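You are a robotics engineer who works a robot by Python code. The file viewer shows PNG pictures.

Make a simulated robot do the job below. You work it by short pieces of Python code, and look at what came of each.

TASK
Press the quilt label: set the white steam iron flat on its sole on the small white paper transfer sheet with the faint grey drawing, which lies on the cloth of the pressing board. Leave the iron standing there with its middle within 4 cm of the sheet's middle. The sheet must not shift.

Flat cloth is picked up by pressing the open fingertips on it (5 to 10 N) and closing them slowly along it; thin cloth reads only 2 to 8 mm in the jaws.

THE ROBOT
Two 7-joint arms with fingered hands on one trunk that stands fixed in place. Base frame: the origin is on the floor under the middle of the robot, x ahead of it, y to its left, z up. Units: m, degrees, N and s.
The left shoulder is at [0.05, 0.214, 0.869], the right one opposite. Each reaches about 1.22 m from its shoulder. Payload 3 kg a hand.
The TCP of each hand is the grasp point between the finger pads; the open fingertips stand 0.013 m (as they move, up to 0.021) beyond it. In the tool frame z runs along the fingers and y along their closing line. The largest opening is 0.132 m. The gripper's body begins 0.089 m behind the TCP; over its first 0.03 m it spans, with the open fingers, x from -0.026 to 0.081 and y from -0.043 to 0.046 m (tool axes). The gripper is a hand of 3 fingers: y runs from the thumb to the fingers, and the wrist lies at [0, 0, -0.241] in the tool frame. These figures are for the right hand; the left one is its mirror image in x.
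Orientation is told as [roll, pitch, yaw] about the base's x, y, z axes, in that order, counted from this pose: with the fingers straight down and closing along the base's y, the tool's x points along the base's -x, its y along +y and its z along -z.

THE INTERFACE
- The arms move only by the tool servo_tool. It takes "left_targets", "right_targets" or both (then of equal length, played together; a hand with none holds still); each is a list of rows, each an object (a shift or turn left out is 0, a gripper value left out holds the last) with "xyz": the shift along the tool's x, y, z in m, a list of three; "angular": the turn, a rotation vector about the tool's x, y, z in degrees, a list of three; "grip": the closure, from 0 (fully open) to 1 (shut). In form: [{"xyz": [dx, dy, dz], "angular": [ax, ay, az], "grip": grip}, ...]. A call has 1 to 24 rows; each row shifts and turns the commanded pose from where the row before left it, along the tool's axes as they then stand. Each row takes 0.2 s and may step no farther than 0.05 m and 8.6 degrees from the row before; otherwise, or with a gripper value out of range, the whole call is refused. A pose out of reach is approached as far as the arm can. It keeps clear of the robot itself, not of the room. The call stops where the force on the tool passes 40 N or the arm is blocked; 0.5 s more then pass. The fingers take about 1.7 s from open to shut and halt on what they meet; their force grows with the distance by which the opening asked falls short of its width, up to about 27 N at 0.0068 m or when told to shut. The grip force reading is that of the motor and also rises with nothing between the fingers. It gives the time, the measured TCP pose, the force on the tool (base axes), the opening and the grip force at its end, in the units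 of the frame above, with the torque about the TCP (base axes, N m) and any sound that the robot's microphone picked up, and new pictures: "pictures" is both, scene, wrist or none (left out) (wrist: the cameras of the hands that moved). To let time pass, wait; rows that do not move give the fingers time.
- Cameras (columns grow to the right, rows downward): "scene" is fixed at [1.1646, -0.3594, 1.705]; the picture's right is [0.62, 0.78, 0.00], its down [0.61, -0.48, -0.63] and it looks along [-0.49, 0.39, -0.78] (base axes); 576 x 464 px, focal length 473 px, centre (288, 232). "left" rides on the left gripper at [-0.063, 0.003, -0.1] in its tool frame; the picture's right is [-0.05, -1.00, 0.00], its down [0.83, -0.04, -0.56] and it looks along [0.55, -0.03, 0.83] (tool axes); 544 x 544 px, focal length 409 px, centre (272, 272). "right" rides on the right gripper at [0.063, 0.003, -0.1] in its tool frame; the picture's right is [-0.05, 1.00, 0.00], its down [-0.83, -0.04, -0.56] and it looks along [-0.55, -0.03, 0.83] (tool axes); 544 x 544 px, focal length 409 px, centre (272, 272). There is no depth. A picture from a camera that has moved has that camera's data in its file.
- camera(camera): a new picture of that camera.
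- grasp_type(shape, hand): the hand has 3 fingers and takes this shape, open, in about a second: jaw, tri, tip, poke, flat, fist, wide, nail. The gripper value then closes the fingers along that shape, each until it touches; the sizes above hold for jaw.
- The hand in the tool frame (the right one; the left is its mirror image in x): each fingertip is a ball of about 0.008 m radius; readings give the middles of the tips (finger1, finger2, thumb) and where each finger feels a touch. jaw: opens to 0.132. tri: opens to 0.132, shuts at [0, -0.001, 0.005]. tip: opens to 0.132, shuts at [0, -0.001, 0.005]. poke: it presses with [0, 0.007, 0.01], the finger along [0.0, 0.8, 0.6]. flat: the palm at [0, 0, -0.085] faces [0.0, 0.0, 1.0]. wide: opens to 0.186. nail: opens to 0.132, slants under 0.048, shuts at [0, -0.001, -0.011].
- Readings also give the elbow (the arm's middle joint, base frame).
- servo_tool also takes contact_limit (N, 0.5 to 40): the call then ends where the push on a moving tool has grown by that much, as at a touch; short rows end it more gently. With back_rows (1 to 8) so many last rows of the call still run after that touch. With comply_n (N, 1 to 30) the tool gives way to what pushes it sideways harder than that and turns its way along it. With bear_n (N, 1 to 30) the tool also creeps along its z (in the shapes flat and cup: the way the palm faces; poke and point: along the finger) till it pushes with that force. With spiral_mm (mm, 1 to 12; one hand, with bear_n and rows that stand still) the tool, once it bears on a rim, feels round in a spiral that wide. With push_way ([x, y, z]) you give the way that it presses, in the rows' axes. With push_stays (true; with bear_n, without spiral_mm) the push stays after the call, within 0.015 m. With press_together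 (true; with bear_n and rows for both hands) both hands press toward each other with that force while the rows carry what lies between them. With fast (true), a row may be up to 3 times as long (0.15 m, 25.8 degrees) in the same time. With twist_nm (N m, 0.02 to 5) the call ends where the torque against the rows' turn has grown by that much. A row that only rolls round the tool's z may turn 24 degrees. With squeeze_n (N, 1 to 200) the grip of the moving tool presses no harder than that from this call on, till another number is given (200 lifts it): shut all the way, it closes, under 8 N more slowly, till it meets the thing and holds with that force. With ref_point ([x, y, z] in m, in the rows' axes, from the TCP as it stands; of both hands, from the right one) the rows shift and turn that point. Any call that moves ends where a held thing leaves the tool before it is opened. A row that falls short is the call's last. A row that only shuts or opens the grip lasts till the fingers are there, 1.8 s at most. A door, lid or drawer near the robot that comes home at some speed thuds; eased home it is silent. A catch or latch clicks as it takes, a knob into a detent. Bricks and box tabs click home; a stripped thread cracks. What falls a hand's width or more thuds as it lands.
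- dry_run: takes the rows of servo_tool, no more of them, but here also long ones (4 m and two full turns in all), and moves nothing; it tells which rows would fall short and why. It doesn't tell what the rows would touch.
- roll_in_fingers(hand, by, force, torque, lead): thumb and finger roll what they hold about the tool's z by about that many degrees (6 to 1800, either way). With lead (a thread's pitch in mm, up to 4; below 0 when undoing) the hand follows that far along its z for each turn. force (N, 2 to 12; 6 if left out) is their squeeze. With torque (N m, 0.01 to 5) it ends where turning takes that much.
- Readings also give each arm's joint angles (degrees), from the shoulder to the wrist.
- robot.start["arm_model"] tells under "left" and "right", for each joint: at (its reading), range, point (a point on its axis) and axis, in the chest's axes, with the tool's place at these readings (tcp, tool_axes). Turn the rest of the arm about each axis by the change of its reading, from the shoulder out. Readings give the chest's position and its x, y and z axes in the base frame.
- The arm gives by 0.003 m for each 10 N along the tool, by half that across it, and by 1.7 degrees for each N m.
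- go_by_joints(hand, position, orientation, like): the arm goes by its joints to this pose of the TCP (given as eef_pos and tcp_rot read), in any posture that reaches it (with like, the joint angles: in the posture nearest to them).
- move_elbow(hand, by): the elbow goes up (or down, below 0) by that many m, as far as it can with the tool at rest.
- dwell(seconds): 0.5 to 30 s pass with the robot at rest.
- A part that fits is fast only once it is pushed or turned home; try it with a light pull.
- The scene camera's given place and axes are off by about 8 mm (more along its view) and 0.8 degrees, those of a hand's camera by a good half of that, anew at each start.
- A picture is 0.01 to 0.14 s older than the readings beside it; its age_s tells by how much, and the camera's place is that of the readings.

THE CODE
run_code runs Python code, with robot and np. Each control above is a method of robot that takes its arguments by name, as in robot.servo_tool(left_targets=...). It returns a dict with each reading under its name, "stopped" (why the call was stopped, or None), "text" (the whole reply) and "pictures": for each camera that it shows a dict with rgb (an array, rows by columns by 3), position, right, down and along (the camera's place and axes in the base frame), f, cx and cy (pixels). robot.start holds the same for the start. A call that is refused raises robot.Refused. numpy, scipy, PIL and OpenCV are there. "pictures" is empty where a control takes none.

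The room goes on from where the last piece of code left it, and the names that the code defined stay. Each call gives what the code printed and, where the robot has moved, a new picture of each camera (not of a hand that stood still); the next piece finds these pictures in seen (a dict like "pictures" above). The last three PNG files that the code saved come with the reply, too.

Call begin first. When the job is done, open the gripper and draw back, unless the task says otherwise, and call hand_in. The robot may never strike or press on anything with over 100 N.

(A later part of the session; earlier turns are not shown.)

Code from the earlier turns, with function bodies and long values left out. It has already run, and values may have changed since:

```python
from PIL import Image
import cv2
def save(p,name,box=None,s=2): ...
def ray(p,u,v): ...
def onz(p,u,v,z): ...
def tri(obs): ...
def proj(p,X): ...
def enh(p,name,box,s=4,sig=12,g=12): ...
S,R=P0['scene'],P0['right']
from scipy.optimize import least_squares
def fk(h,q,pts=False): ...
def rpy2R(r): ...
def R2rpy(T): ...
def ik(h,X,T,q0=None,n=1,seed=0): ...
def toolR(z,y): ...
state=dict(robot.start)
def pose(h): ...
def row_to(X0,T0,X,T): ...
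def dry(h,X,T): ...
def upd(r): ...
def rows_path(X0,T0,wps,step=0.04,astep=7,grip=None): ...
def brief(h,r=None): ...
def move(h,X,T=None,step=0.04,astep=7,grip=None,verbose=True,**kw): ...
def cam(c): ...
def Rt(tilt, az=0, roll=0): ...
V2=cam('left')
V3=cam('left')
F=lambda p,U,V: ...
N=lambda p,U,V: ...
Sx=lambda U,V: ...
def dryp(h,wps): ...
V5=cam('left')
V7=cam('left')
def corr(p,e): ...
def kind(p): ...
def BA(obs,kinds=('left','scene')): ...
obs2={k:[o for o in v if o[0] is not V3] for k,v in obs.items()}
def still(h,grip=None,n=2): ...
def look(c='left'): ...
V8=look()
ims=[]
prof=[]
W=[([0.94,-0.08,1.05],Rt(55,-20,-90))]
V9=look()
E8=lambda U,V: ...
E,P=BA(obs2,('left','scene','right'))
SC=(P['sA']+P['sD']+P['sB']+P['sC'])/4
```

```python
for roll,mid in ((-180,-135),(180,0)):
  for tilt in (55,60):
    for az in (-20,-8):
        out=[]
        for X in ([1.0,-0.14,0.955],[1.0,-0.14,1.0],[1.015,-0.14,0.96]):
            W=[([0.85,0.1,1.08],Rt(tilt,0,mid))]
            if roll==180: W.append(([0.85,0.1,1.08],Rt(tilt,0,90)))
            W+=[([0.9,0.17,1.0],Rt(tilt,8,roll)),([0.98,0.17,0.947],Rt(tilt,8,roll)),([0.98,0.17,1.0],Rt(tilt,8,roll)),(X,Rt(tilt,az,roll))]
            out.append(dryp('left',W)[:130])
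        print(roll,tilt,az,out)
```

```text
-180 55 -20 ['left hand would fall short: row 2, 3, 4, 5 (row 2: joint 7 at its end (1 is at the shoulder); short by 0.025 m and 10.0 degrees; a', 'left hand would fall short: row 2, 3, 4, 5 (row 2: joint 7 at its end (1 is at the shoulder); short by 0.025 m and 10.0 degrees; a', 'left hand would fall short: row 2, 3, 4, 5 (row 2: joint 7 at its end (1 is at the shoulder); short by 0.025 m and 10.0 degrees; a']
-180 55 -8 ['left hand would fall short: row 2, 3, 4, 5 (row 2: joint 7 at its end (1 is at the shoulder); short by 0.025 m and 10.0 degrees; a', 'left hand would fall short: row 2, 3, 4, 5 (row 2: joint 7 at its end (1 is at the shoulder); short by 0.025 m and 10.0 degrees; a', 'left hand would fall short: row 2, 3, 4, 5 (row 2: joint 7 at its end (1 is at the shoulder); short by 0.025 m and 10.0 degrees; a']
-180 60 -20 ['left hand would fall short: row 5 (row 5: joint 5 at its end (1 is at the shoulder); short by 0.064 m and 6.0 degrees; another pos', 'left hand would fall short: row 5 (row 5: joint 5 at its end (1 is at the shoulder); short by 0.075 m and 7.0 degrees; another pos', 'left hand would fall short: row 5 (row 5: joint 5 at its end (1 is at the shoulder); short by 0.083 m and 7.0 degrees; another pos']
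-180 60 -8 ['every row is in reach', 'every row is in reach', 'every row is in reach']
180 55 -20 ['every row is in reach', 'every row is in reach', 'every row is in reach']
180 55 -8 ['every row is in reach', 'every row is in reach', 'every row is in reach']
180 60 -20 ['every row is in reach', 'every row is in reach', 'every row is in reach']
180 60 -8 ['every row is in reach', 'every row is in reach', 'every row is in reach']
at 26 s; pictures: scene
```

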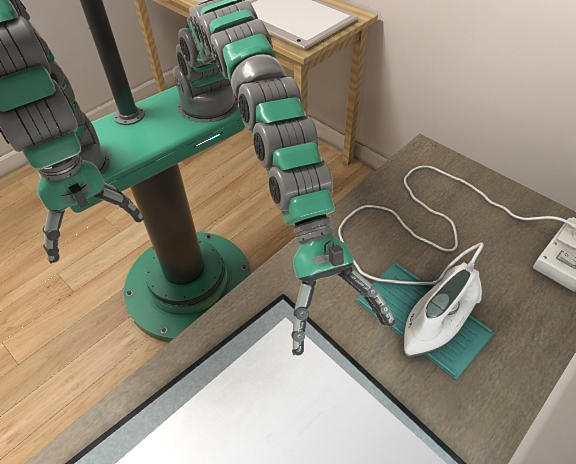

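```python
AZ=8.0
es=np.array([np.sin(np.radians(AZ)),-np.cos(np.radians(AZ)),0]);en=np.array([np.cos(np.radians(AZ)),np.sin(np.radians(AZ)),0])
L=P['led'].copy()
def sec(X): d=X-L; return np.array([d@en,X[2]])
cL=lambda p:corr(p,E['left'])
def tang(p,u,v):
    o,d=ray(cL(p),u,v);a=sec(o);b=np.array([d@en,d[2]]);b/=np.linalg.norm(b);nn=np.array([-b[1],b[0]]);return nn,nn@a
off=proj(cL(V3),L)-np.array([544-260,544-203.5]);print(off)
T_=[tang(V7,253,212.5),tang(V7,253,272.5),tang(V2,544-(110+155),544-(180+245/4)),tang(V2,544-(110+155),544-(180+392/4)),
    tang(V3,544-260+off[0],544-(120+322/4)+off[1]),tang(V3,544-260+off[0],544-(120+460/4)+off[1]),tang(V5,597/2,664/2),tang(V5,695/2,664/2)]
def f(x):
    c=x[:2];return [ (abs(nn@c-d)-np.hypot(x[2]*nn[0],x[3]*nn[1]))*1000 for nn,d in T_]
r=least_squares(f,[0,0.947,0.02,0.012],x_scale=0.01);print(r.x,r.fun)
for nn,d in T_:print(np.degrees(np.arctan2(nn[1],nn[0])).round(),round(d-nn@r.x[:2],4))
for k in ('mark','off','heel','tip','cord','btn'):print(k,round((P[k]-L)@es,4),sec(P[k]))
HC=L+en*r.x[0];HC[2]=r.x[1]
W=[([0.85,0.05,1.10],Rt(55,0,0)),([0.82,0.12,1.10],Rt(55,0,90)),([0.86,0.16,1.05],Rt(55,8,180))]
print(dryp('left',W))
for w in W: move('left',*w)
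V10=look();save(V10,'a.png',None,2)
```

```text
[-2.996  -3.8912]
[0.001  0.949  0.022  0.0135] [ 0.2997  0.1952  0.6511 -0.0546 -0.164   0.0782 -0.8016 -0.208 ]
20.0 0.0215
11.0 -0.0219
56.0 0.0173
51.0 -0.0174
78.0 0.0138
74.0 -0.0145
40.0 0.0181
32.0 -0.0198
mark -0.0141 [-0.0304  0.9003]
off -0.0144 [-0.0161  0.9105]
heel -0.0836 [-0.0445  0.8748]
tip 0.1141 [-0.002   0.8706]
cord -0.0738 [-0.0001  0.9594]
btn 0.0277 [-0.0003  0.965 ]
every row is in reach
left t 29.3 pos [0.8502, 0.0522, 1.099] rot [54.8, 0.0, -89.8] F [-0.2, -0.1, -0.5] M [0.02, -0.03, -0.03] gap 0.132 gf 0.0 q [-4.6, 10.0, -10.9, 19.7, -5.8, 5.9, 29.9] stopped None
left t 32.3 pos [0.8203, 0.1205, 1.0994] rot [-0.1, 55.0, -180.0] F [-0.4, -0.4, 0.1] M [0.04, 0.0, 0.02] gap 0.132 gf 0.1 q [-10.5, 7.9, 0.0, 23.3, -46.6, 4.0, -37.9] stopped None
left t 35.2 pos [0.8613, 0.1592, 1.0499] rot [-54.9, -0.3, 97.9] F [-0.5, 0.1, -0.2] M [-0.02, -0.01, -0.04] gap 0.132 gf 0.1 q [-12.4, 10.7, 3.0, 22.0, -73.8, 5.9, -101.4] stopped None
at 36 s; pictures: scene, left, a.png
```

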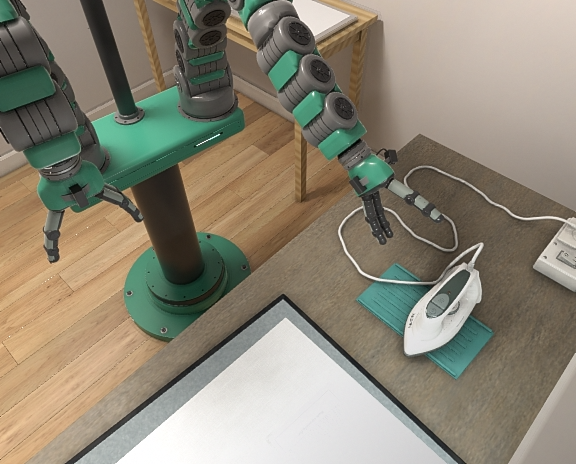

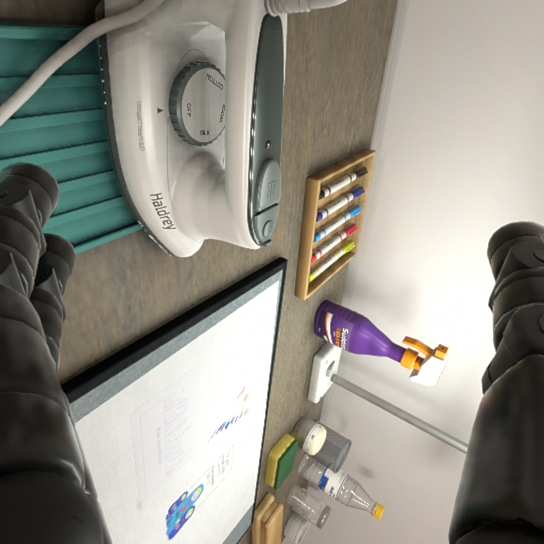

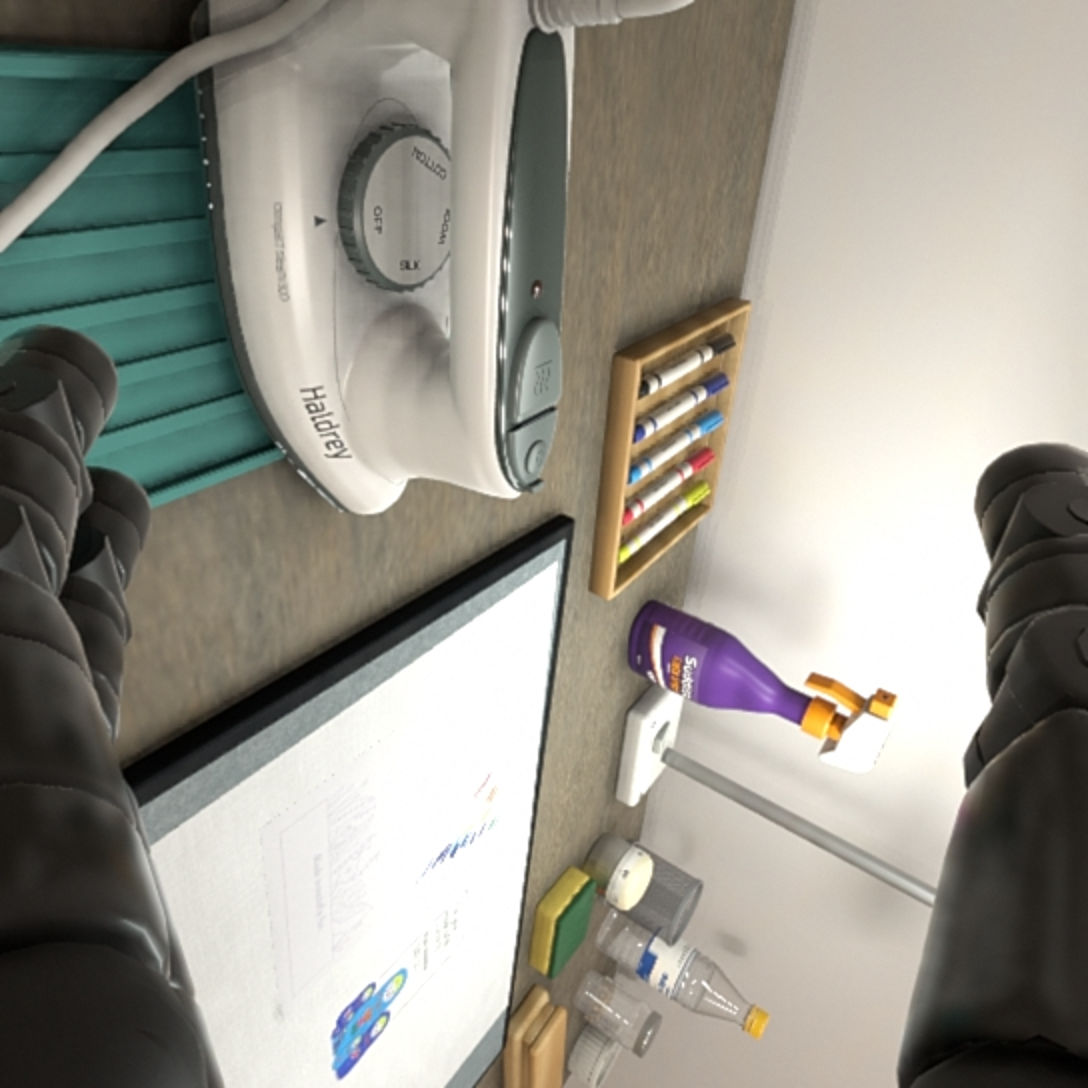

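```python
TILT=62;TG=Rt(TILT,AZ,180);print(TG)
G=HC+es*(-0.005)   # handle centre at the grasp station
def tcp_for_fingers(n,z,half):  # TCP such that the two fingertips' mid centre is at (n,z)
    Xf=G+en*n;Xf=np.array([Xf[0],Xf[1],z]);return Xf-TG@np.array([0,half,0.005])
still('left',0.615,1);print(state['left_fingertips'])
pre=tcp_for_fingers(-0.075,0.945,0.033);print(pre)
move('left',pre,TG,step=0.02,astep=3)
V11=look();brief('left')
def overlay(p,name,s=2,extra=()):
    q=cL(p);im=cv2.resize(p['rgb'],None,fx=s,fy=s,interpolation=cv2.INTER_CUBIC)
    def pt(X,c,r=2): u=proj(q,X)*s;cv2.circle(im,(int(u[0]),int(u[1])),int(r),c,1)
    for a in np.linspace(0,2*np.pi,40): pt(G+en*0.022*np.cos(a)+np.array([0,0,0.0135*np.sin(a)]),(255,0,0),1)
    for k in ('led','mark','off','btn','btn2','tip','heel','cord'):pt(P[k],(0,0,255),4)
    for t in state['left_fingertips']:
        X=p['X']+p['T']@np.array(t);pt(X,(0,255,0),0.008*q['f']/((X-q['position'])@q['along'])*s)
    for X in extra: pt(X,(255,0,255),5)
    Image.fromarray(im).save(name)
overlay(V11,'a.png')
```

```text
[[ 0.1392 -0.4649  0.8744]
 [-0.9903 -0.0653  0.1229]
 [ 0.     -0.8829 -0.4695]]
[[-0.0124, 0.0332, 0.0045], [0.0121, 0.0326, 0.0051], [-0.0008, -0.0358, 0.0034]]
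[0.9156 0.1603 0.9765]
left t 39.6 pos [0.914, 0.1598, 0.9779] rot [-61.8, 0.2, 97.9] F [-0.4, -0.1, -0.5] M [0.03, -0.01, 0.0] gap 0.0514 gf 0.1 q [20.0, 13.3, -27.2, 18.5, -69.1, 0.9, -63.6] stopped None
left t 40.2 pos [0.9141, 0.1594, 0.9782] rot [-61.7, 0.2, 97.7] F [0.1, -0.4, 0.7] M [0.0, -0.02, 0.0] gap 0.0514 gf 0.2 q [20.2, 13.2, -27.4, 18.4, -69.0, 0.9, -63.4] stopped None
at 40 s; pictures: scene, left, a.png
```

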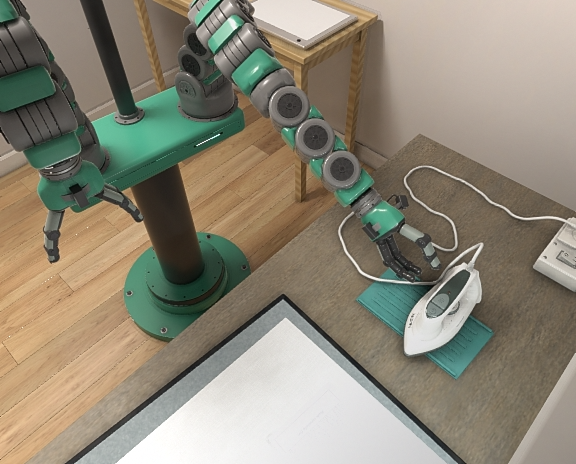

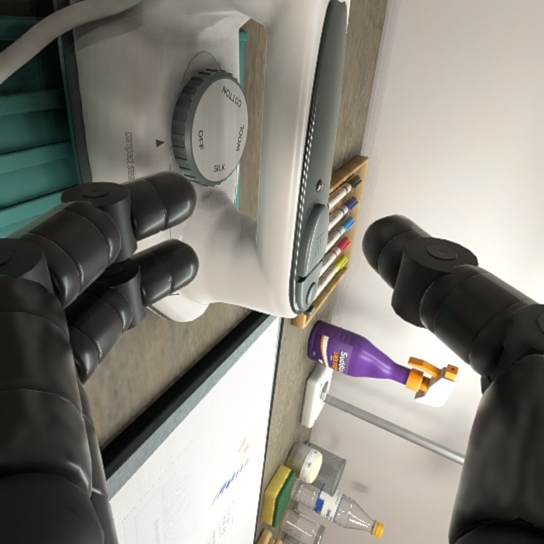

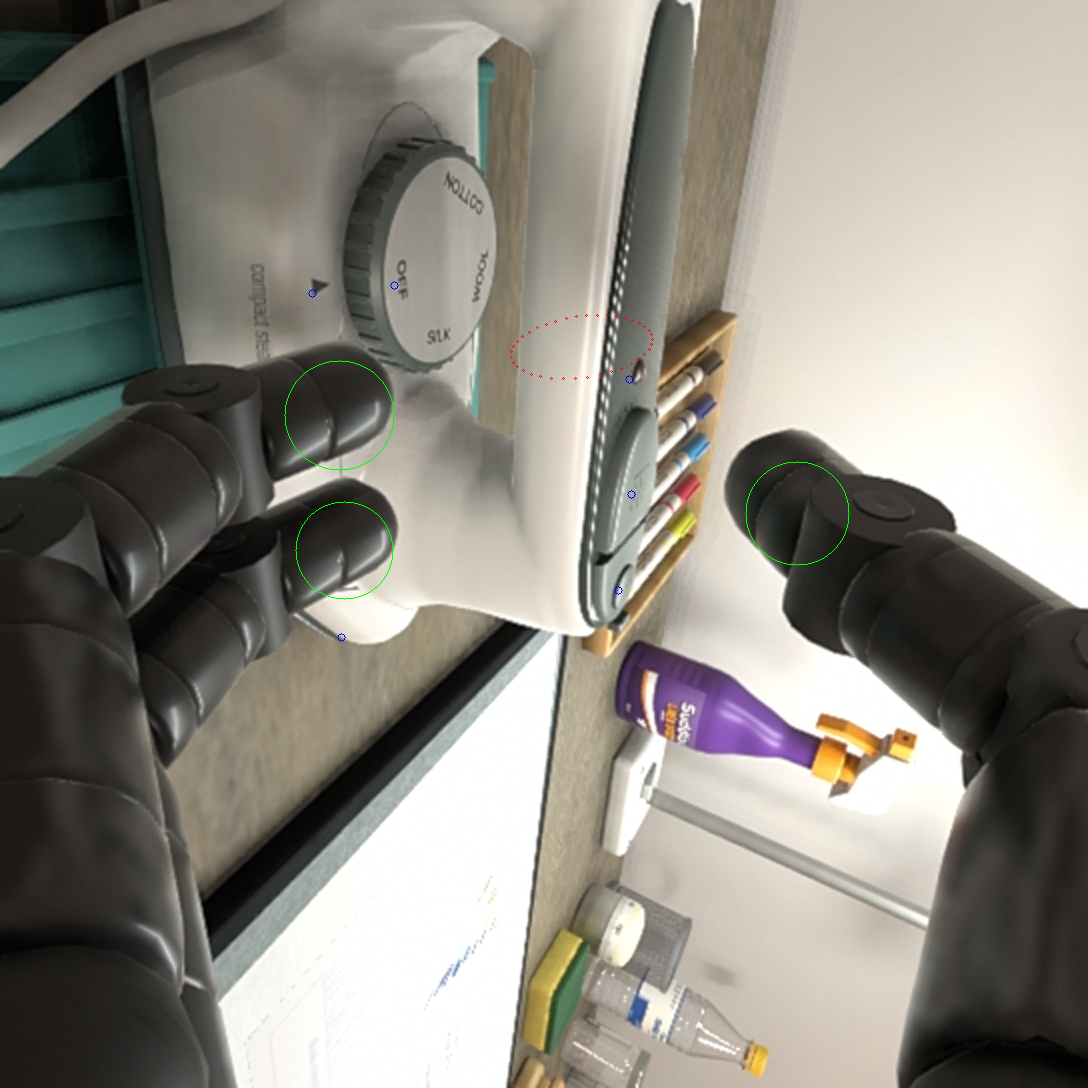

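```python
for k,a,b in (('led',(537,289),(638,372)),('mark',(320,221),(319,286)),('off',(378,220),(402,280)),('btn',(543,378),(641,486)),('btn2',(536,458),(625,585))):
    obs2[k]+= [N(V10,*a),N(V11,*b)]
obs2['dot'].append(N(V10,420,882))
E,P=BA(obs2,('left','scene','right'))
L=P['led'].copy();SC=(P['sA']+P['sD']+P['sB']+P['sC'])/4;print(SC)
T_=[tang(V7,253,212.5),tang(V7,253,272.5),tang(V2,544-(110+155),544-(180+245/4)),tang(V2,544-(110+155),544-(180+392/4)),
    tang(V5,597/2,664/2),tang(V5,695/2,664/2),tang(V10,450/2,300/2),tang(V10,563/2,290/2),tang(V11,517/2,380/2),tang(V11,660/2,370/2)]
r=least_squares(f,[0,0.947,0.02,0.012],x_scale=0.01);print(r.x,r.fun)
HC=L+en*r.x[0];HC[2]=r.x[1];G=HC+es*(-0.005);print(G)
overlay(V11,'a.png')
for az in (3,-5,-12):
    print(az,dryp('left',[(G,TG),(G+[0,0,0.06],TG),([0.985,0.0,1.01],Rt(TILT,(az+8)/2,180)),([0.99,-0.148,1.01],Rt(TILT,az,180)),([0.99,-0.148,0.95],Rt(TILT,az,180))]))
```

```text
left [-0.0014  0.0048 -0.0043] [ 0.2467 -0.3325 -0.4505]
scene [ 0.0007 -0.0068 -0.0103] [ 0.6427 -0.4563  0.992 ]
right [ 0.0013 -0.0007 -0.0014] [ 0.0501 -0.0131 -0.1629]
led [0.9772 0.1643 0.9627] [1.2 0.8 0.9 0.7 0.7 0.5 0.3 1. ]
m1 [0.8269 0.2021 0.8632] [0.8 0.7 1.7 0.6 0.8]
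m2 [0.8398 0.0695 0.862 ] [0.9 0.3 0.9 1.3 0.3 1.2]
m3 [1.082  0.0933 0.8617] [0.3 0.5 1.4 0.7 2. ]
m4 [1.0689 0.2275 0.861 ] [0.2 0.4 0.6]
mark [0.9454 0.174  0.9019] [0.9 0.6 0.4 0.5 0.3 0.5 0.6]
off [0.9595 0.1761 0.9124] [0.3 0.5 0.3 0.3 0.4 0.6 0.5]
btn [0.9807 0.1371 0.967 ] [0.8 1.1 0.6 0.4 0.7 0.4 2.1]
btn2 [0.9849 0.1088 0.9666] [0.9 0.3 0.2 0.8 0.6 1.5 1.1]
heel [0.922  0.2404 0.8767] [0.7 0.4 0.5 1.  0.3]
tip [0.9911 0.0512 0.8724] [0.7 2.1 0.9 0.7]
cord [0.9667 0.2366 0.9616] [0.7 1.8 1.7 0.4 0.4]
screw [1.0343 0.4343 0.8979] [0.2 0.3 0.4 0.3]
screw2 [1.1097 0.4446 0.8981] [0.1 0.8 0.5]
screw3 [1.0275 0.4844 0.8979] [0.4 0.3 0.3]
fA [ 0.9486 -0.1067  0.8774] [0.3 0.5 1.2 0.4]
fB [ 0.955  -0.2343  0.8777] [0.7 0.9 0.  0.2]
fC [ 0.977  -0.1052  0.8779] [0.2 0.2 0.2]
fD [ 0.9831 -0.2322  0.8779] [0.5 0.9 0.2]
sA [ 0.9373 -0.0954  0.8774] [1.4 1.  1. ]
sC [ 1.0235 -0.0908  0.8763] [0.5 0.6 0.3]
sD [ 1.0325 -0.2385  0.8766] [0.5 1.  0.9]
sB [ 0.9456 -0.2431  0.8784] [0.8 1.5 0.1]
dot [ 1.0475 -0.2344  0.876 ] [1.3 1.  0.  7.3]
clothN [ 0.7834 -0.0754  0.8756] [0.2 0.4]
clothF [ 1.1668 -0.0408  0.8785] [1.2 1.  0.3]
[ 0.9847 -0.1669  0.8772]
[0.0004 0.9516 0.0217 0.0143] [ 0.3869  0.3276  0.1958 -0.3996 -0.7117 -0.566   0.5927  0.1103  0.0416
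  0.0159]
[0.9769 0.1693 0.9516]
3 every row is in reach
-5 every row is in reach
-12 every row is in reach
at 40 s; pictures: scene, a.png
```

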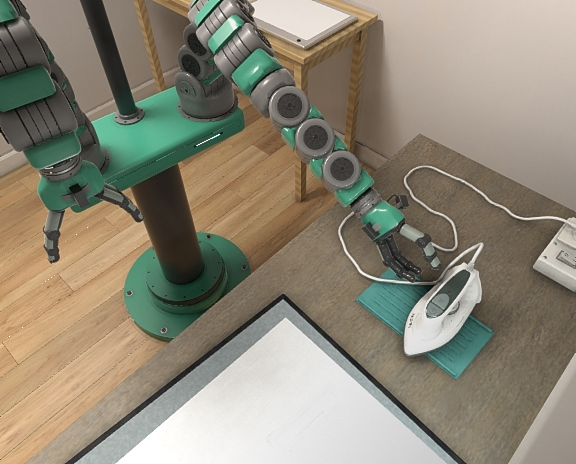

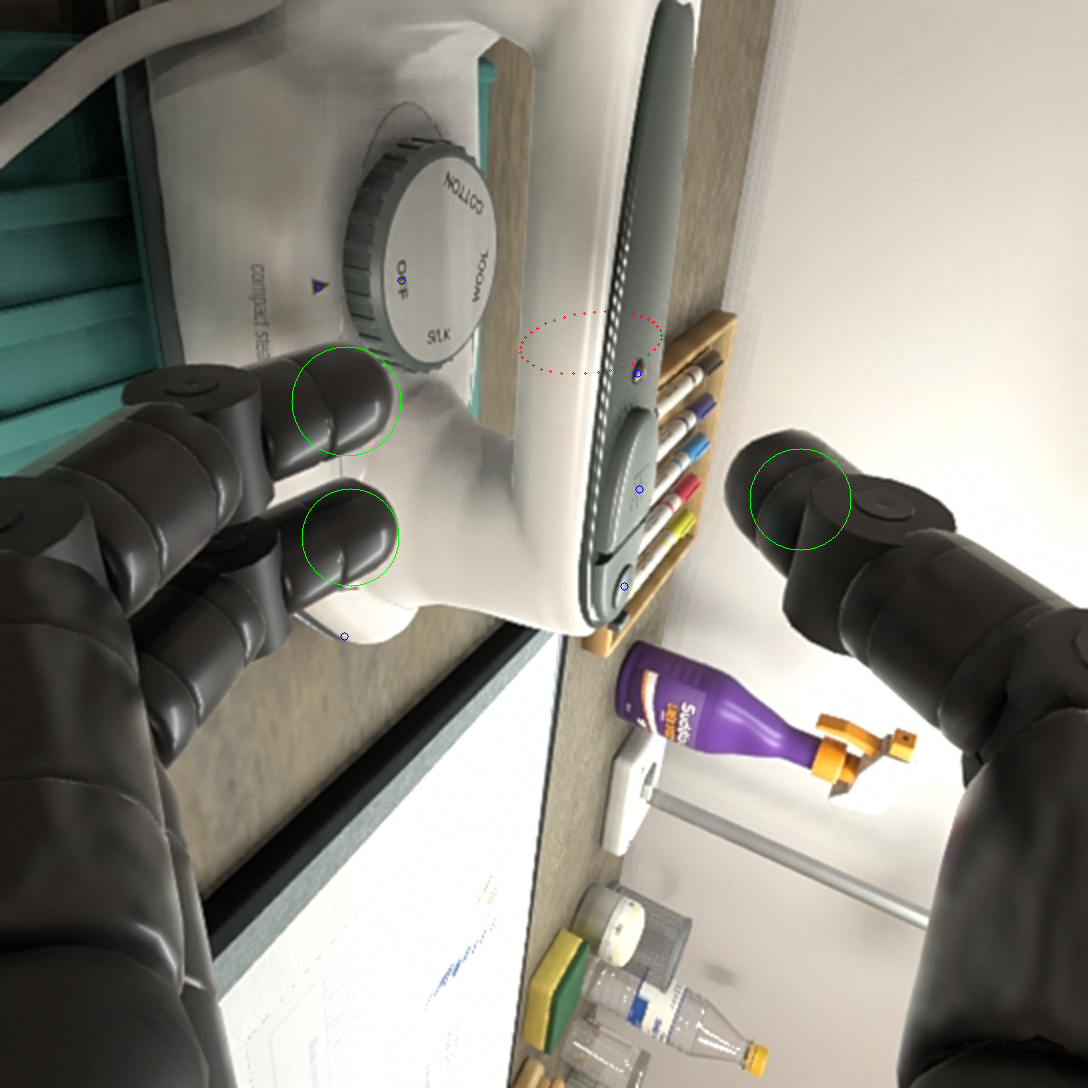

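```python
def tips(h='left'):
    X,T=pose(h)
    return np.array([[ (X+T@np.array(t)-G)@es,(X+T@np.array(t)-G)@en,(X+T@np.array(t))[2]] for t in state[h+'_fingertips']])
move('left',tcp_for_fingers(-0.05,0.928,0.033),TG,step=0.005,contact_limit=3)
move('left',tcp_for_fingers(-0.03,0.9265,0.033),TG,step=0.004,contact_limit=3)
V12=look();print(tips());overlay(V12,'a.png')
s=look('scene');save(s,'b.png',(350,200,510,370),6)
```

```text
left t 42.1 pos [0.9402, 0.1622, 0.959] rot [-62.2, -0.1, 98.3] F [0.1, -0.2, -0.5] M [-0.01, 0.01, -0.02] gap 0.0514 gf 0.0 q [19.3, 15.5, -24.8, 17.1, -71.6, 2.5, -67.0] stopped None
left t 43.5 pos [0.9574, 0.1692, 0.9567] rot [-62.1, -0.2, 98.2] F [-0.1, 0.1, 0.0] M [-0.01, -0.03, 0.0] gap 0.0514 gf 0.3 q [16.4, 16.7, -20.9, 16.5, -73.7, 3.1, -71.8] stopped None
[[-0.0155 -0.0309  0.9254]
 [ 0.0085 -0.0307  0.9238]
 [-0.0037  0.0005  0.9869]]
at 45 s; pictures: scene, left, a.png, b.png
```

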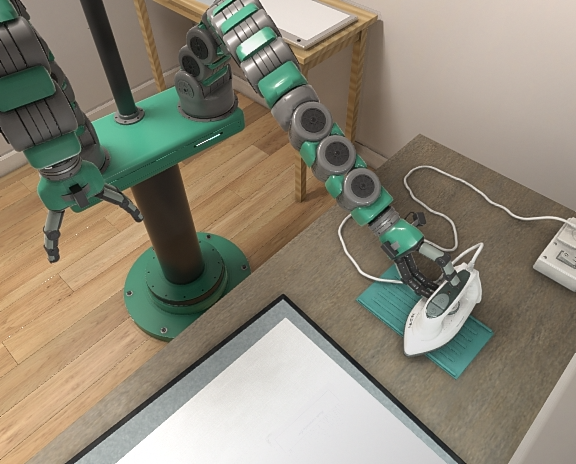

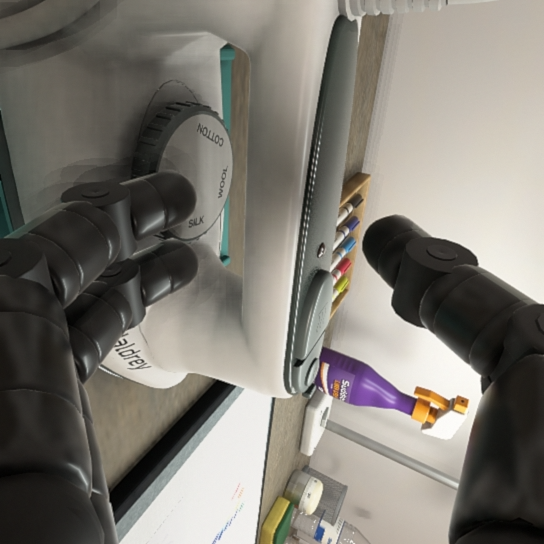

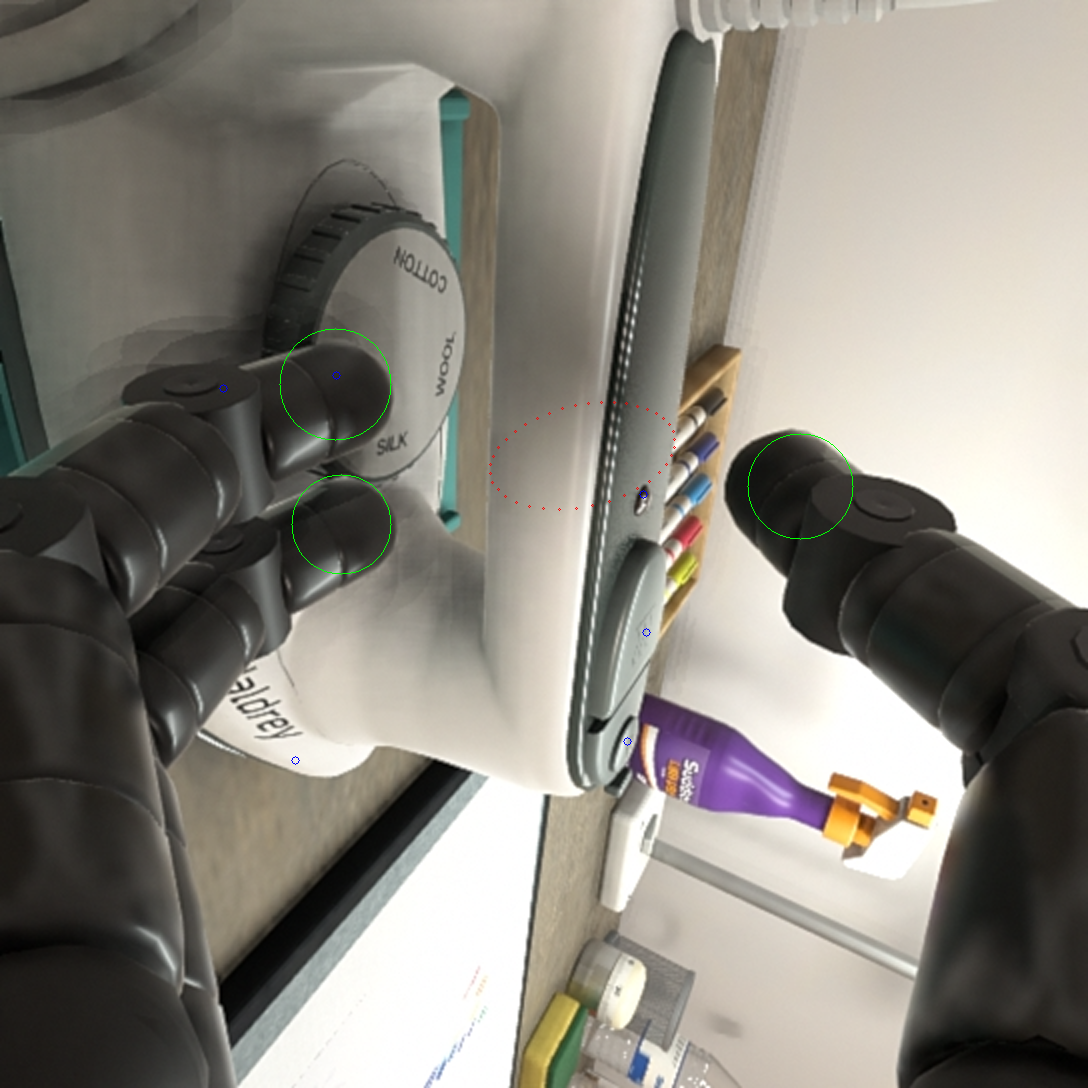

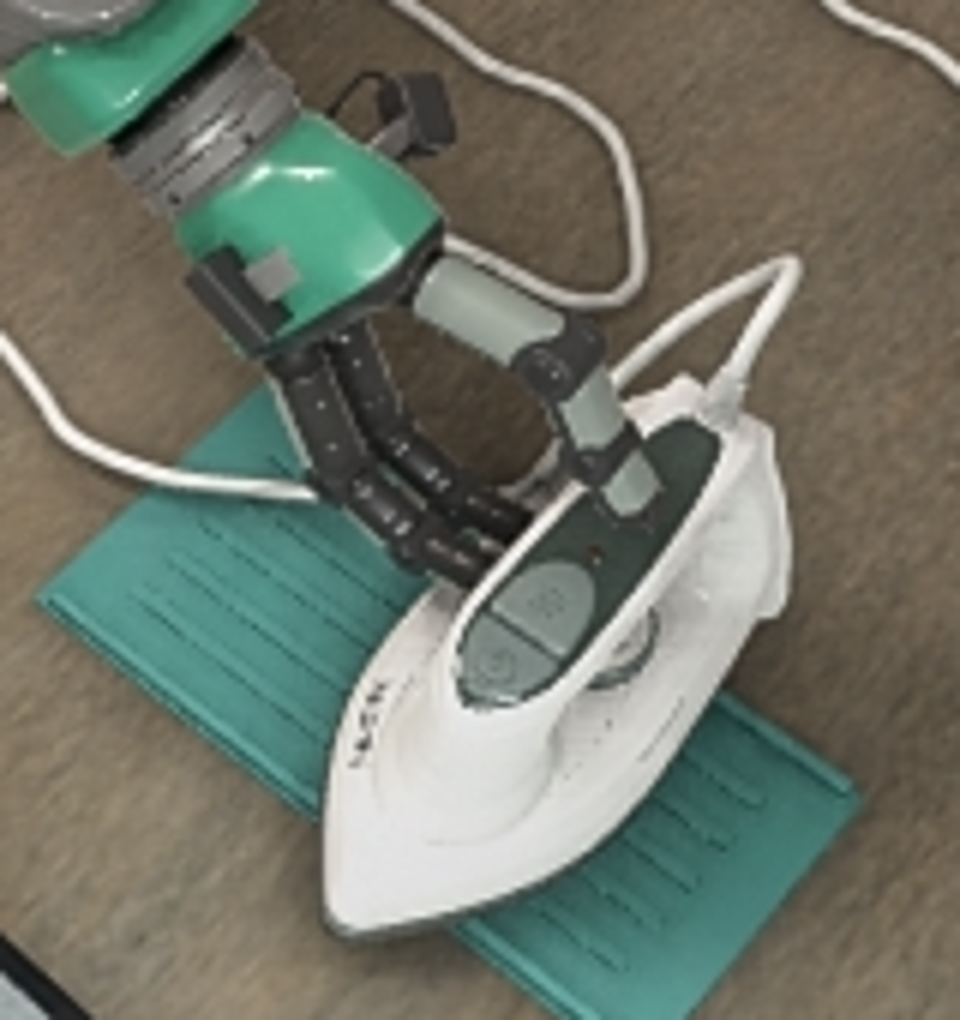

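```python
move('left',tcp_for_fingers(-0.024,0.9275,0.033),TG,step=0.003,contact_limit=3);print(tips())
if not state['stopped']:
    move('left',tcp_for_fingers(-0.011,0.9275,0.033),TG,step=0.003,contact_limit=3);print(tips())
V13=look();print(tips());print(state['text']);overlay(V13,'a.png')
```

```text
left t 45.8 pos [0.9647, 0.1676, 0.9595] rot [-61.8, 0.2, 97.8] F [0.0, 0.0, 1.0] M [-0.03, 0.0, 0.05] gap 0.0514 gf 0.1 q [13.6, 17.1, -18.2, 16.4, -74.5, 3.1, -74.7] stopped None
[[-0.0123 -0.024   0.9281]
 [ 0.0117 -0.024   0.9266]
 [-0.0008  0.0076  0.9894]]
left t 47.5 pos [0.9755, 0.1683, 0.9585] rot [-61.9, 0.1, 98.0] F [0.0, -0.1, -0.7] M [0.0, 0.0, 0.04] gap 0.0514 gf 0.0 q [11.2, 17.9, -15.7, 15.9, -75.2, 3.6, -77.9] stopped None
[[-0.0115 -0.0132  0.9271]
 [ 0.0125 -0.0131  0.9256]
 [-0.      0.0183  0.9885]]
[[-0.0113 -0.0124  0.9281]
 [ 0.0127 -0.0123  0.9266]
 [ 0.0002  0.0191  0.9895]]
time: 48.1
left_eef_pos: [0.9763, 0.1682, 0.9595]
left_tcp_rot: [-61.9, 0.1, 98.0]
left_ft_force: [0.8, 1.2, -0.6]
left_mean force: [-0.16, 0.21, 0.18]
left_torque: [-0.02, -0.03, -0.01]
left_finger_gap: 0.0514
left_finger_force: 0.0
left_shape: jaw
left_fingertips: [[-0.0124, 0.0332, 0.0045], [0.0116, 0.0345, 0.0053], [-0.0008, -0.0358, 0.0034]]
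left_joint angles: [11.2, 17.8, -15.7, 15.9, -75.2, 3.6, -77.8]
left_elbow: [0.5101, 0.1418, 1.2158]
right_eef_pos: [0.5553, -0.2982, 1.1049]
right_tcp_rot: [0.0, 0.0, 0.0]
right_ft_force: [0.4, -0.2, -0.5]
right_mean force: [-0.07, 0.13, -0.68]
right_torque: [-0.03, -0.01, 0.02]
right_finger_gap: 0.1317
right_finger_force: 0.0
right_shape: jaw
right_fingertips: [[0.012, 0.0742, 0.0045], [-0.0123, 0.0735, 0.0049], [0.0003, -0.0748, 0.0039]]
right_joint angles: [-1.6, 5.5, 7.8, 17.9, -14.9, 30.4, -93.2]
right_elbow: [0.3084, -0.2829, 1.4477]
chest position: [-0.0006, 0.0001, 0.9537]
chest axes: [[1.0, 0.0, 0.0], [0.0, 1.0, 0.0], [0.0, 0.0, 1.0]]
at 48 s; pictures: scene, left, a.png
```

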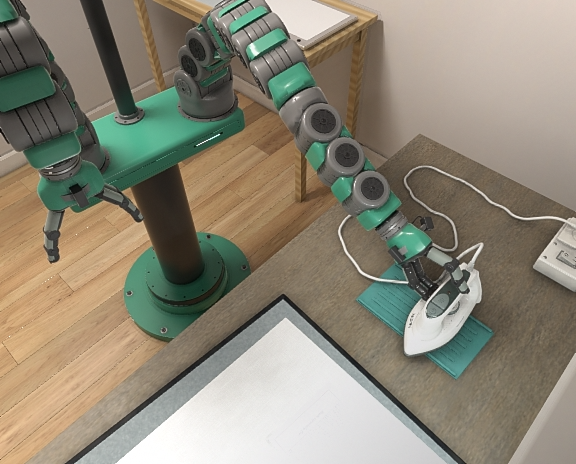

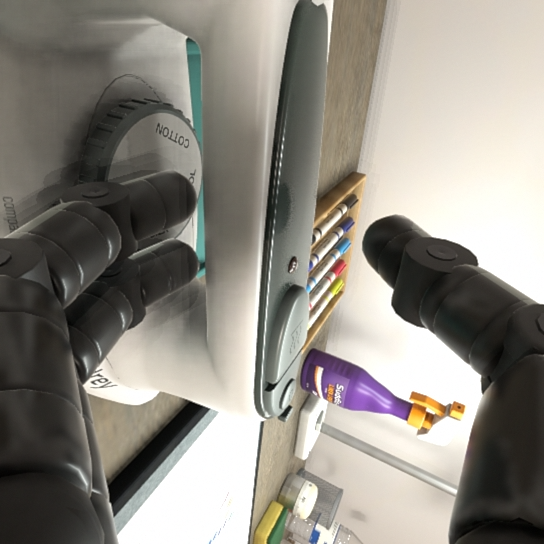

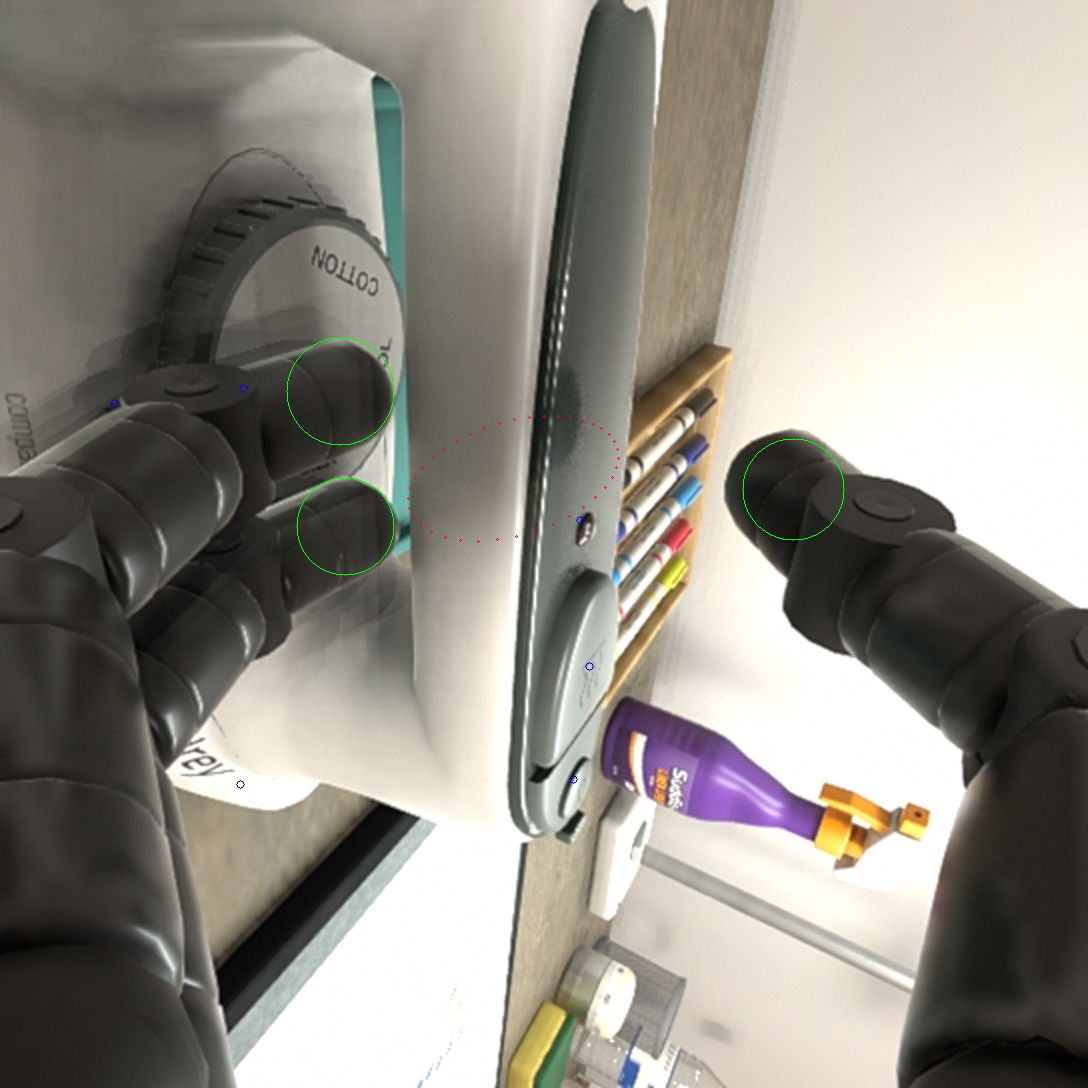

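```python
X,T=pose('left');tgt=G-0.0025*TG[:,2];d=T.T@(tgt-X);print(d)
r=upd(robot.servo_tool(left_targets=[{'xyz':(d/2).tolist(),'grip':0.665},{'xyz':(d/2).tolist(),'grip':0.715}],contact_limit=4));brief('left')
V14=look();brief('left');print(tips());overlay(V14,'a.png')
```

```text
[-0.001   0.0066  0.0019]
left t 49.0 pos [0.9743, 0.1692, 0.9522] rot [-61.9, 0.1, 98.0] F [1.1, 1.0, 0.5] M [0.01, -0.04, 0.01] gap 0.0355 gf 0.0 q [13.2, 17.9, -17.4, 15.8, -75.1, 3.6, -76.0] stopped None
left t 49.6 pos [0.9743, 0.1695, 0.9522] rot [-61.9, 0.1, 98.0] F [-0.2, 0.6, 0.0] M [0.01, 0.01, 0.01] gap 0.0388 gf 0.0 q [13.3, 17.9, -17.4, 15.8, -75.1, 3.6, -76.0] stopped None
[[-0.0124 -0.0102  0.9245]
 [ 0.0115 -0.0109  0.9247]
 [-0.0005  0.0167  0.9772]]
at 50 s; pictures: scene, left, a.png
```

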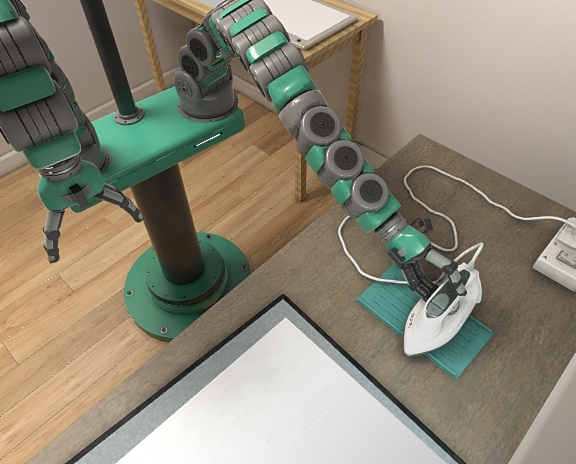

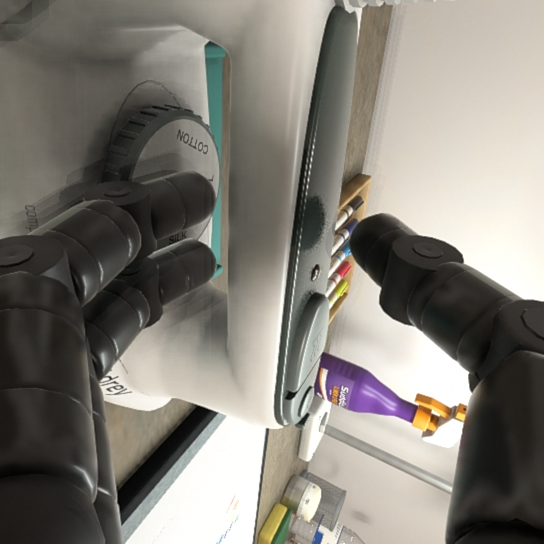

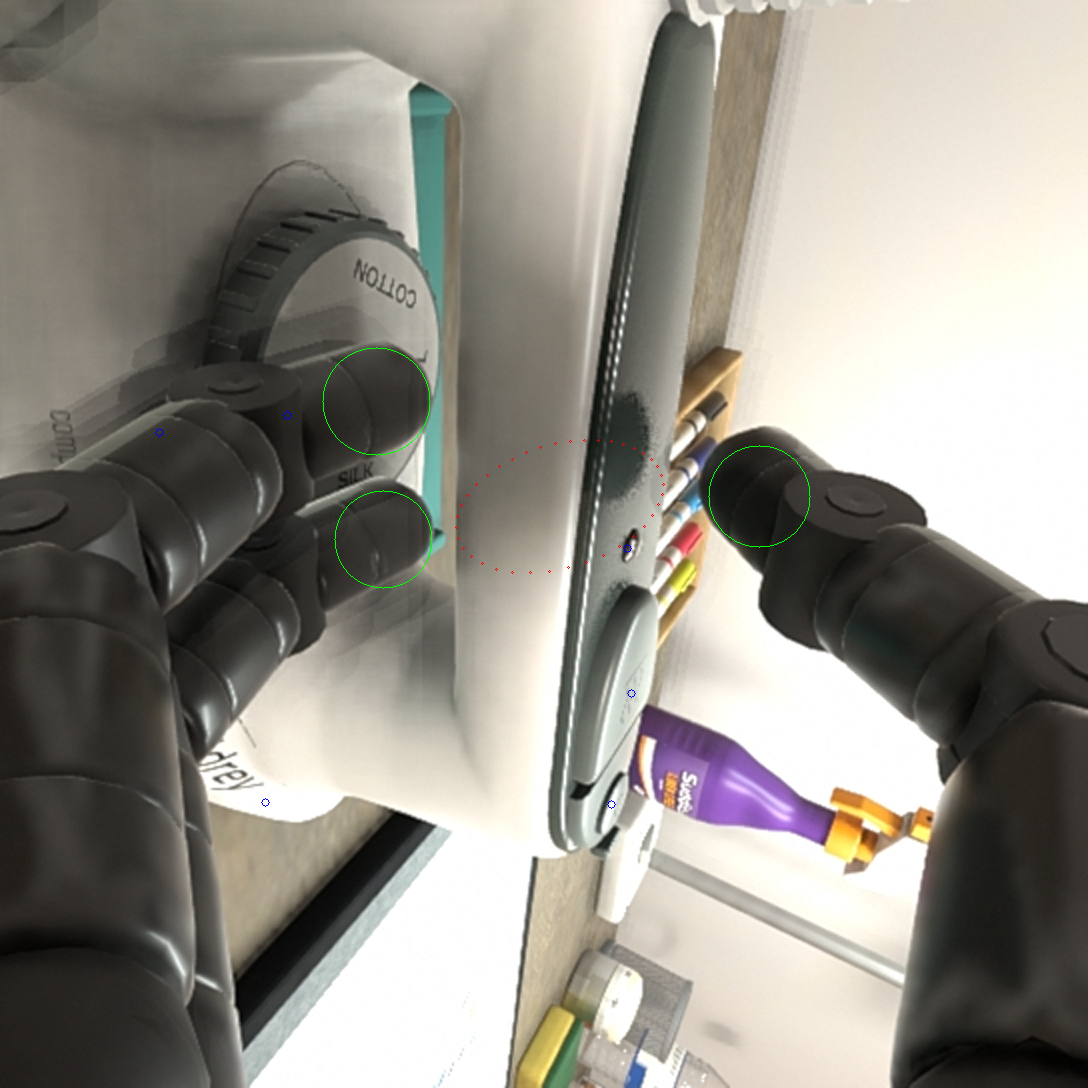

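```python
def lt(): print('\n'.join(l for l in state['text'].split('\n') if not l.startswith(('right','chest'))))
r=upd(robot.servo_tool(left_targets=[{'grip':1.0}],squeeze_n=7));lt()
V15=look();lt();print(tips());overlay(V15,'a.png')
```

```text
time: 51.0
left_eef_pos: [0.9745, 0.1693, 0.9526]
left_tcp_rot: [-62.2, 0.1, 98.0]
left_ft_force: [1.3, 0.1, 2.2]
left_mean force: [0.19, 0.13, 0.49]
left_torque: [0.02, -0.08, -0.01]
left_finger_gap: 0.0203
left_finger_force: 6.6
left_shape: jaw
left_fingertips: [[-0.0119, 0.0185, 0.0052], [0.0123, 0.017, 0.0047], [-0.0004, -0.0201, 0.0047]]
left_touch: [[-0.012, 0.0117, 0.0024], [0.0118, 0.0117, 0.0026], [0.0003, -0.0139, 0.0069]]
left_joint angles: [13.5, 17.9, -17.5, 15.7, -75.2, 3.6, -75.8]
left_elbow: [0.5087, 0.1416, 1.2058]
left joints allow a turn about the tool's z of: [110.0, -290.0]
time: 51.6
left_eef_pos: [0.9745, 0.1693, 0.9527]
left_tcp_rot: [-62.2, 0.1, 98.0]
left_ft_force: [1.4, 0.3, 1.3]
left_mean force: [1.72, 0.2, 1.5]
left_torque: [0.02, -0.1, -0.01]
left_finger_gap: 0.0197
left_finger_force: 6.7
left_shape: jaw
left_fingertips: [[-0.0119, 0.0185, 0.0052], [0.0115, 0.0179, 0.0052], [-0.0004, -0.0201, 0.0047]]
left_touch: [[-0.0114, 0.0122, 0.0022], [0.0116, 0.0116, 0.0021], [-0.0003, -0.0139, 0.0056]]
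left_joint angles: [13.6, 17.9, -17.7, 15.7, -75.1, 3.6, -75.7]
left_elbow: [0.5087, 0.1416, 1.2058]
[[-0.0122 -0.0064  0.9339]
 [ 0.0112 -0.0061  0.9345]
 [-0.0007  0.0111  0.9683]]
at 52 s; pictures: scene, left, a.png
```

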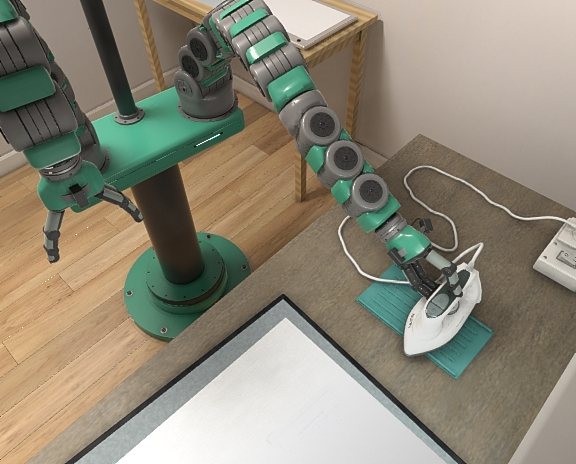

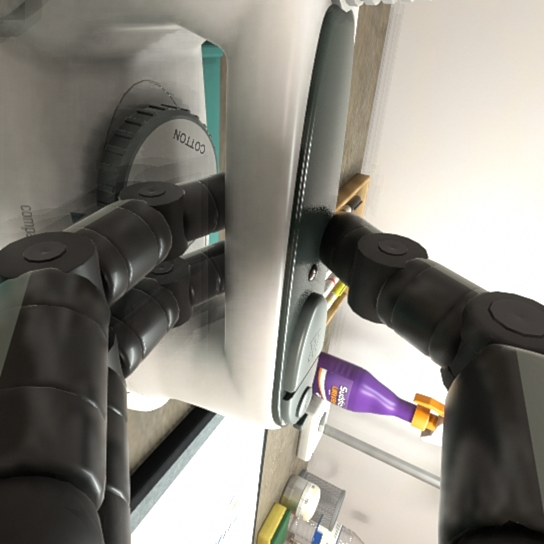

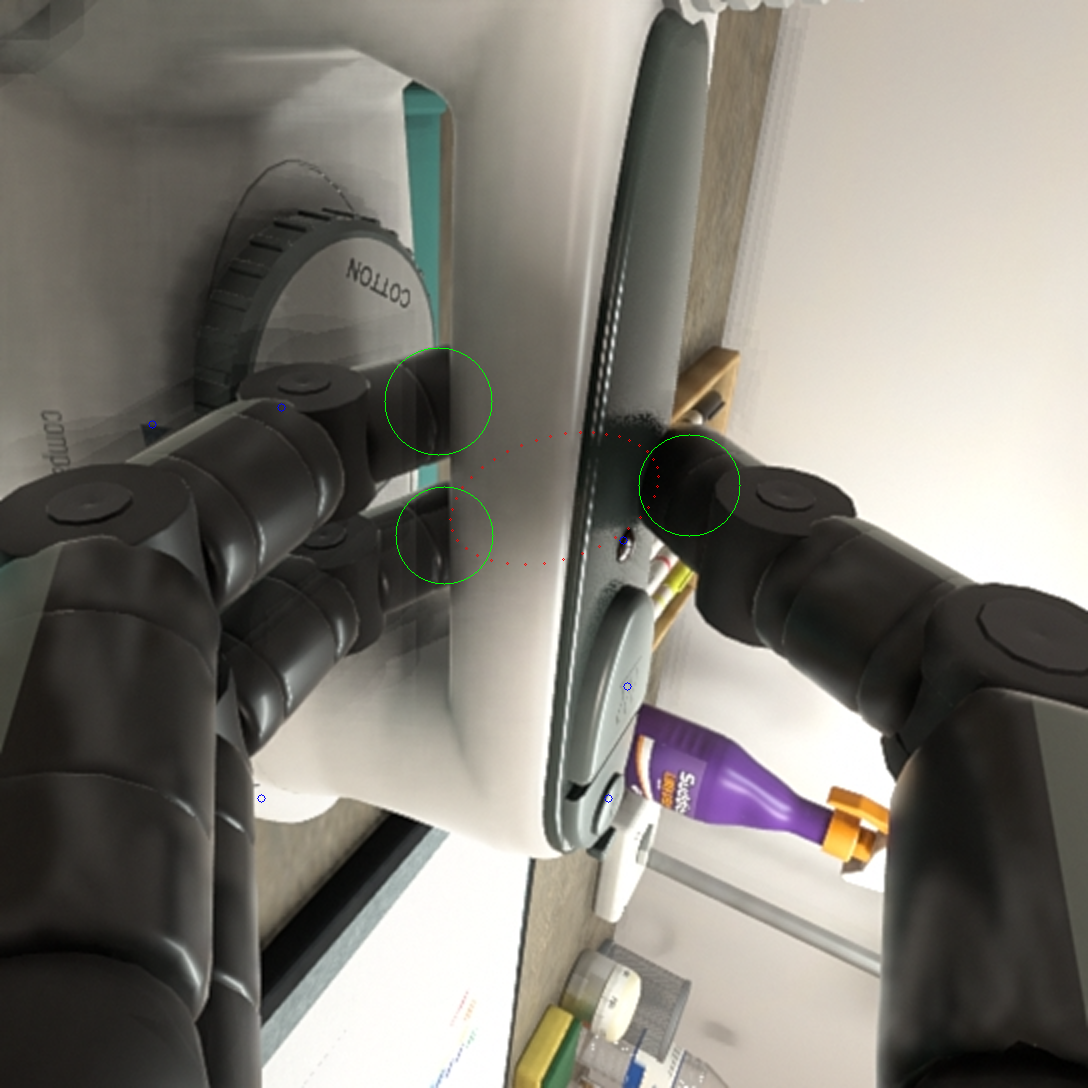

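```python
r=upd(robot.servo_tool(left_targets=[{'grip':1.0}],squeeze_n=200));
V16=look();lt();print(tips());X_g,T_g=pose('left')
Tc=T_g.copy()
def shift(d,n,**kw):
    X,T=pose('left');dd=T.T@np.array(d)/n
    return upd(robot.servo_tool(left_targets=[{'xyz':dd.tolist()}]*n,**kw))
shift([0,0,0.012],6);brief('left')
V17=look();lt();print(tips())
save(np.hstack([V16['rgb'],V17['rgb']]),'a.png',None,1.5)
s=look('scene');save(s,'b.png',(350,200,510,390),5)
```

```text
time: 52.9
left_eef_pos: [0.9748, 0.1693, 0.9529]
left_tcp_rot: [-62.4, 0.1, 98.2]
left_ft_force: [2.5, 1.5, 1.9]
left_mean force: [1.96, 0.56, 1.9]
left_torque: [0.04, -0.21, 0.0]
left_finger_gap: 0.0187
left_finger_force: 26.6
left_shape: jaw
left_fingertips: [[-0.0118, 0.0171, 0.0048], [0.0118, 0.0176, 0.0053], [0.0, -0.0177, 0.0037]]
left_touch: [[-0.0119, 0.0122, 0.0034], [0.0122, 0.0122, 0.0029], [0.0001, -0.0129, 0.007]]
left_joint angles: [14.3, 17.9, -18.2, 15.6, -75.1, 3.6, -75.1]
left_elbow: [0.5094, 0.1459, 1.2095]
[[-0.012  -0.0058  0.9355]
 [ 0.0116 -0.0055  0.9349]
 [-0.0003  0.0094  0.9669]]
left t 54.4 pos [0.9751, 0.1685, 0.9634] rot [-62.1, 0.1, 98.0] F [0.2, -0.1, -7.1] M [0.0, -0.04, 0.01] gap 0.0177 gf 27.2 q [10.8, 17.7, -15.4, 16.0, -75.2, 3.6, -78.2] stopped None
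time: 55.0
left_eef_pos: [0.9752, 0.1686, 0.9631]
left_tcp_rot: [-62.1, 0.1, 98.0]
left_ft_force: [0.3, 0.8, -6.5]
left_mean force: [-0.05, 0.27, -6.9]
left_torque: [-0.02, -0.07, 0.03]
left_finger_gap: 0.0177
left_finger_force: 26.7
left_shape: jaw
left_fingertips: [[-0.0118, 0.0171, 0.0048], [0.0118, 0.0176, 0.0053], [-0.0002, -0.0162, 0.004]]
left_touch: [[-0.011, 0.0127, 0.0032], [0.0118, 0.0131, 0.003], [0.0005, -0.0106, 0.0058]]
left_joint angles: [10.8, 17.7, -15.4, 16.0, -75.2, 3.6, -78.2]
left_elbow: [0.509, 0.1446, 1.2181]
[[-0.0113 -0.0056  0.9457]
 [ 0.0123 -0.0053  0.9451]
 [ 0.0002  0.0093  0.9755]]
at 56 s; pictures: scene, left, a.png, b.png
```

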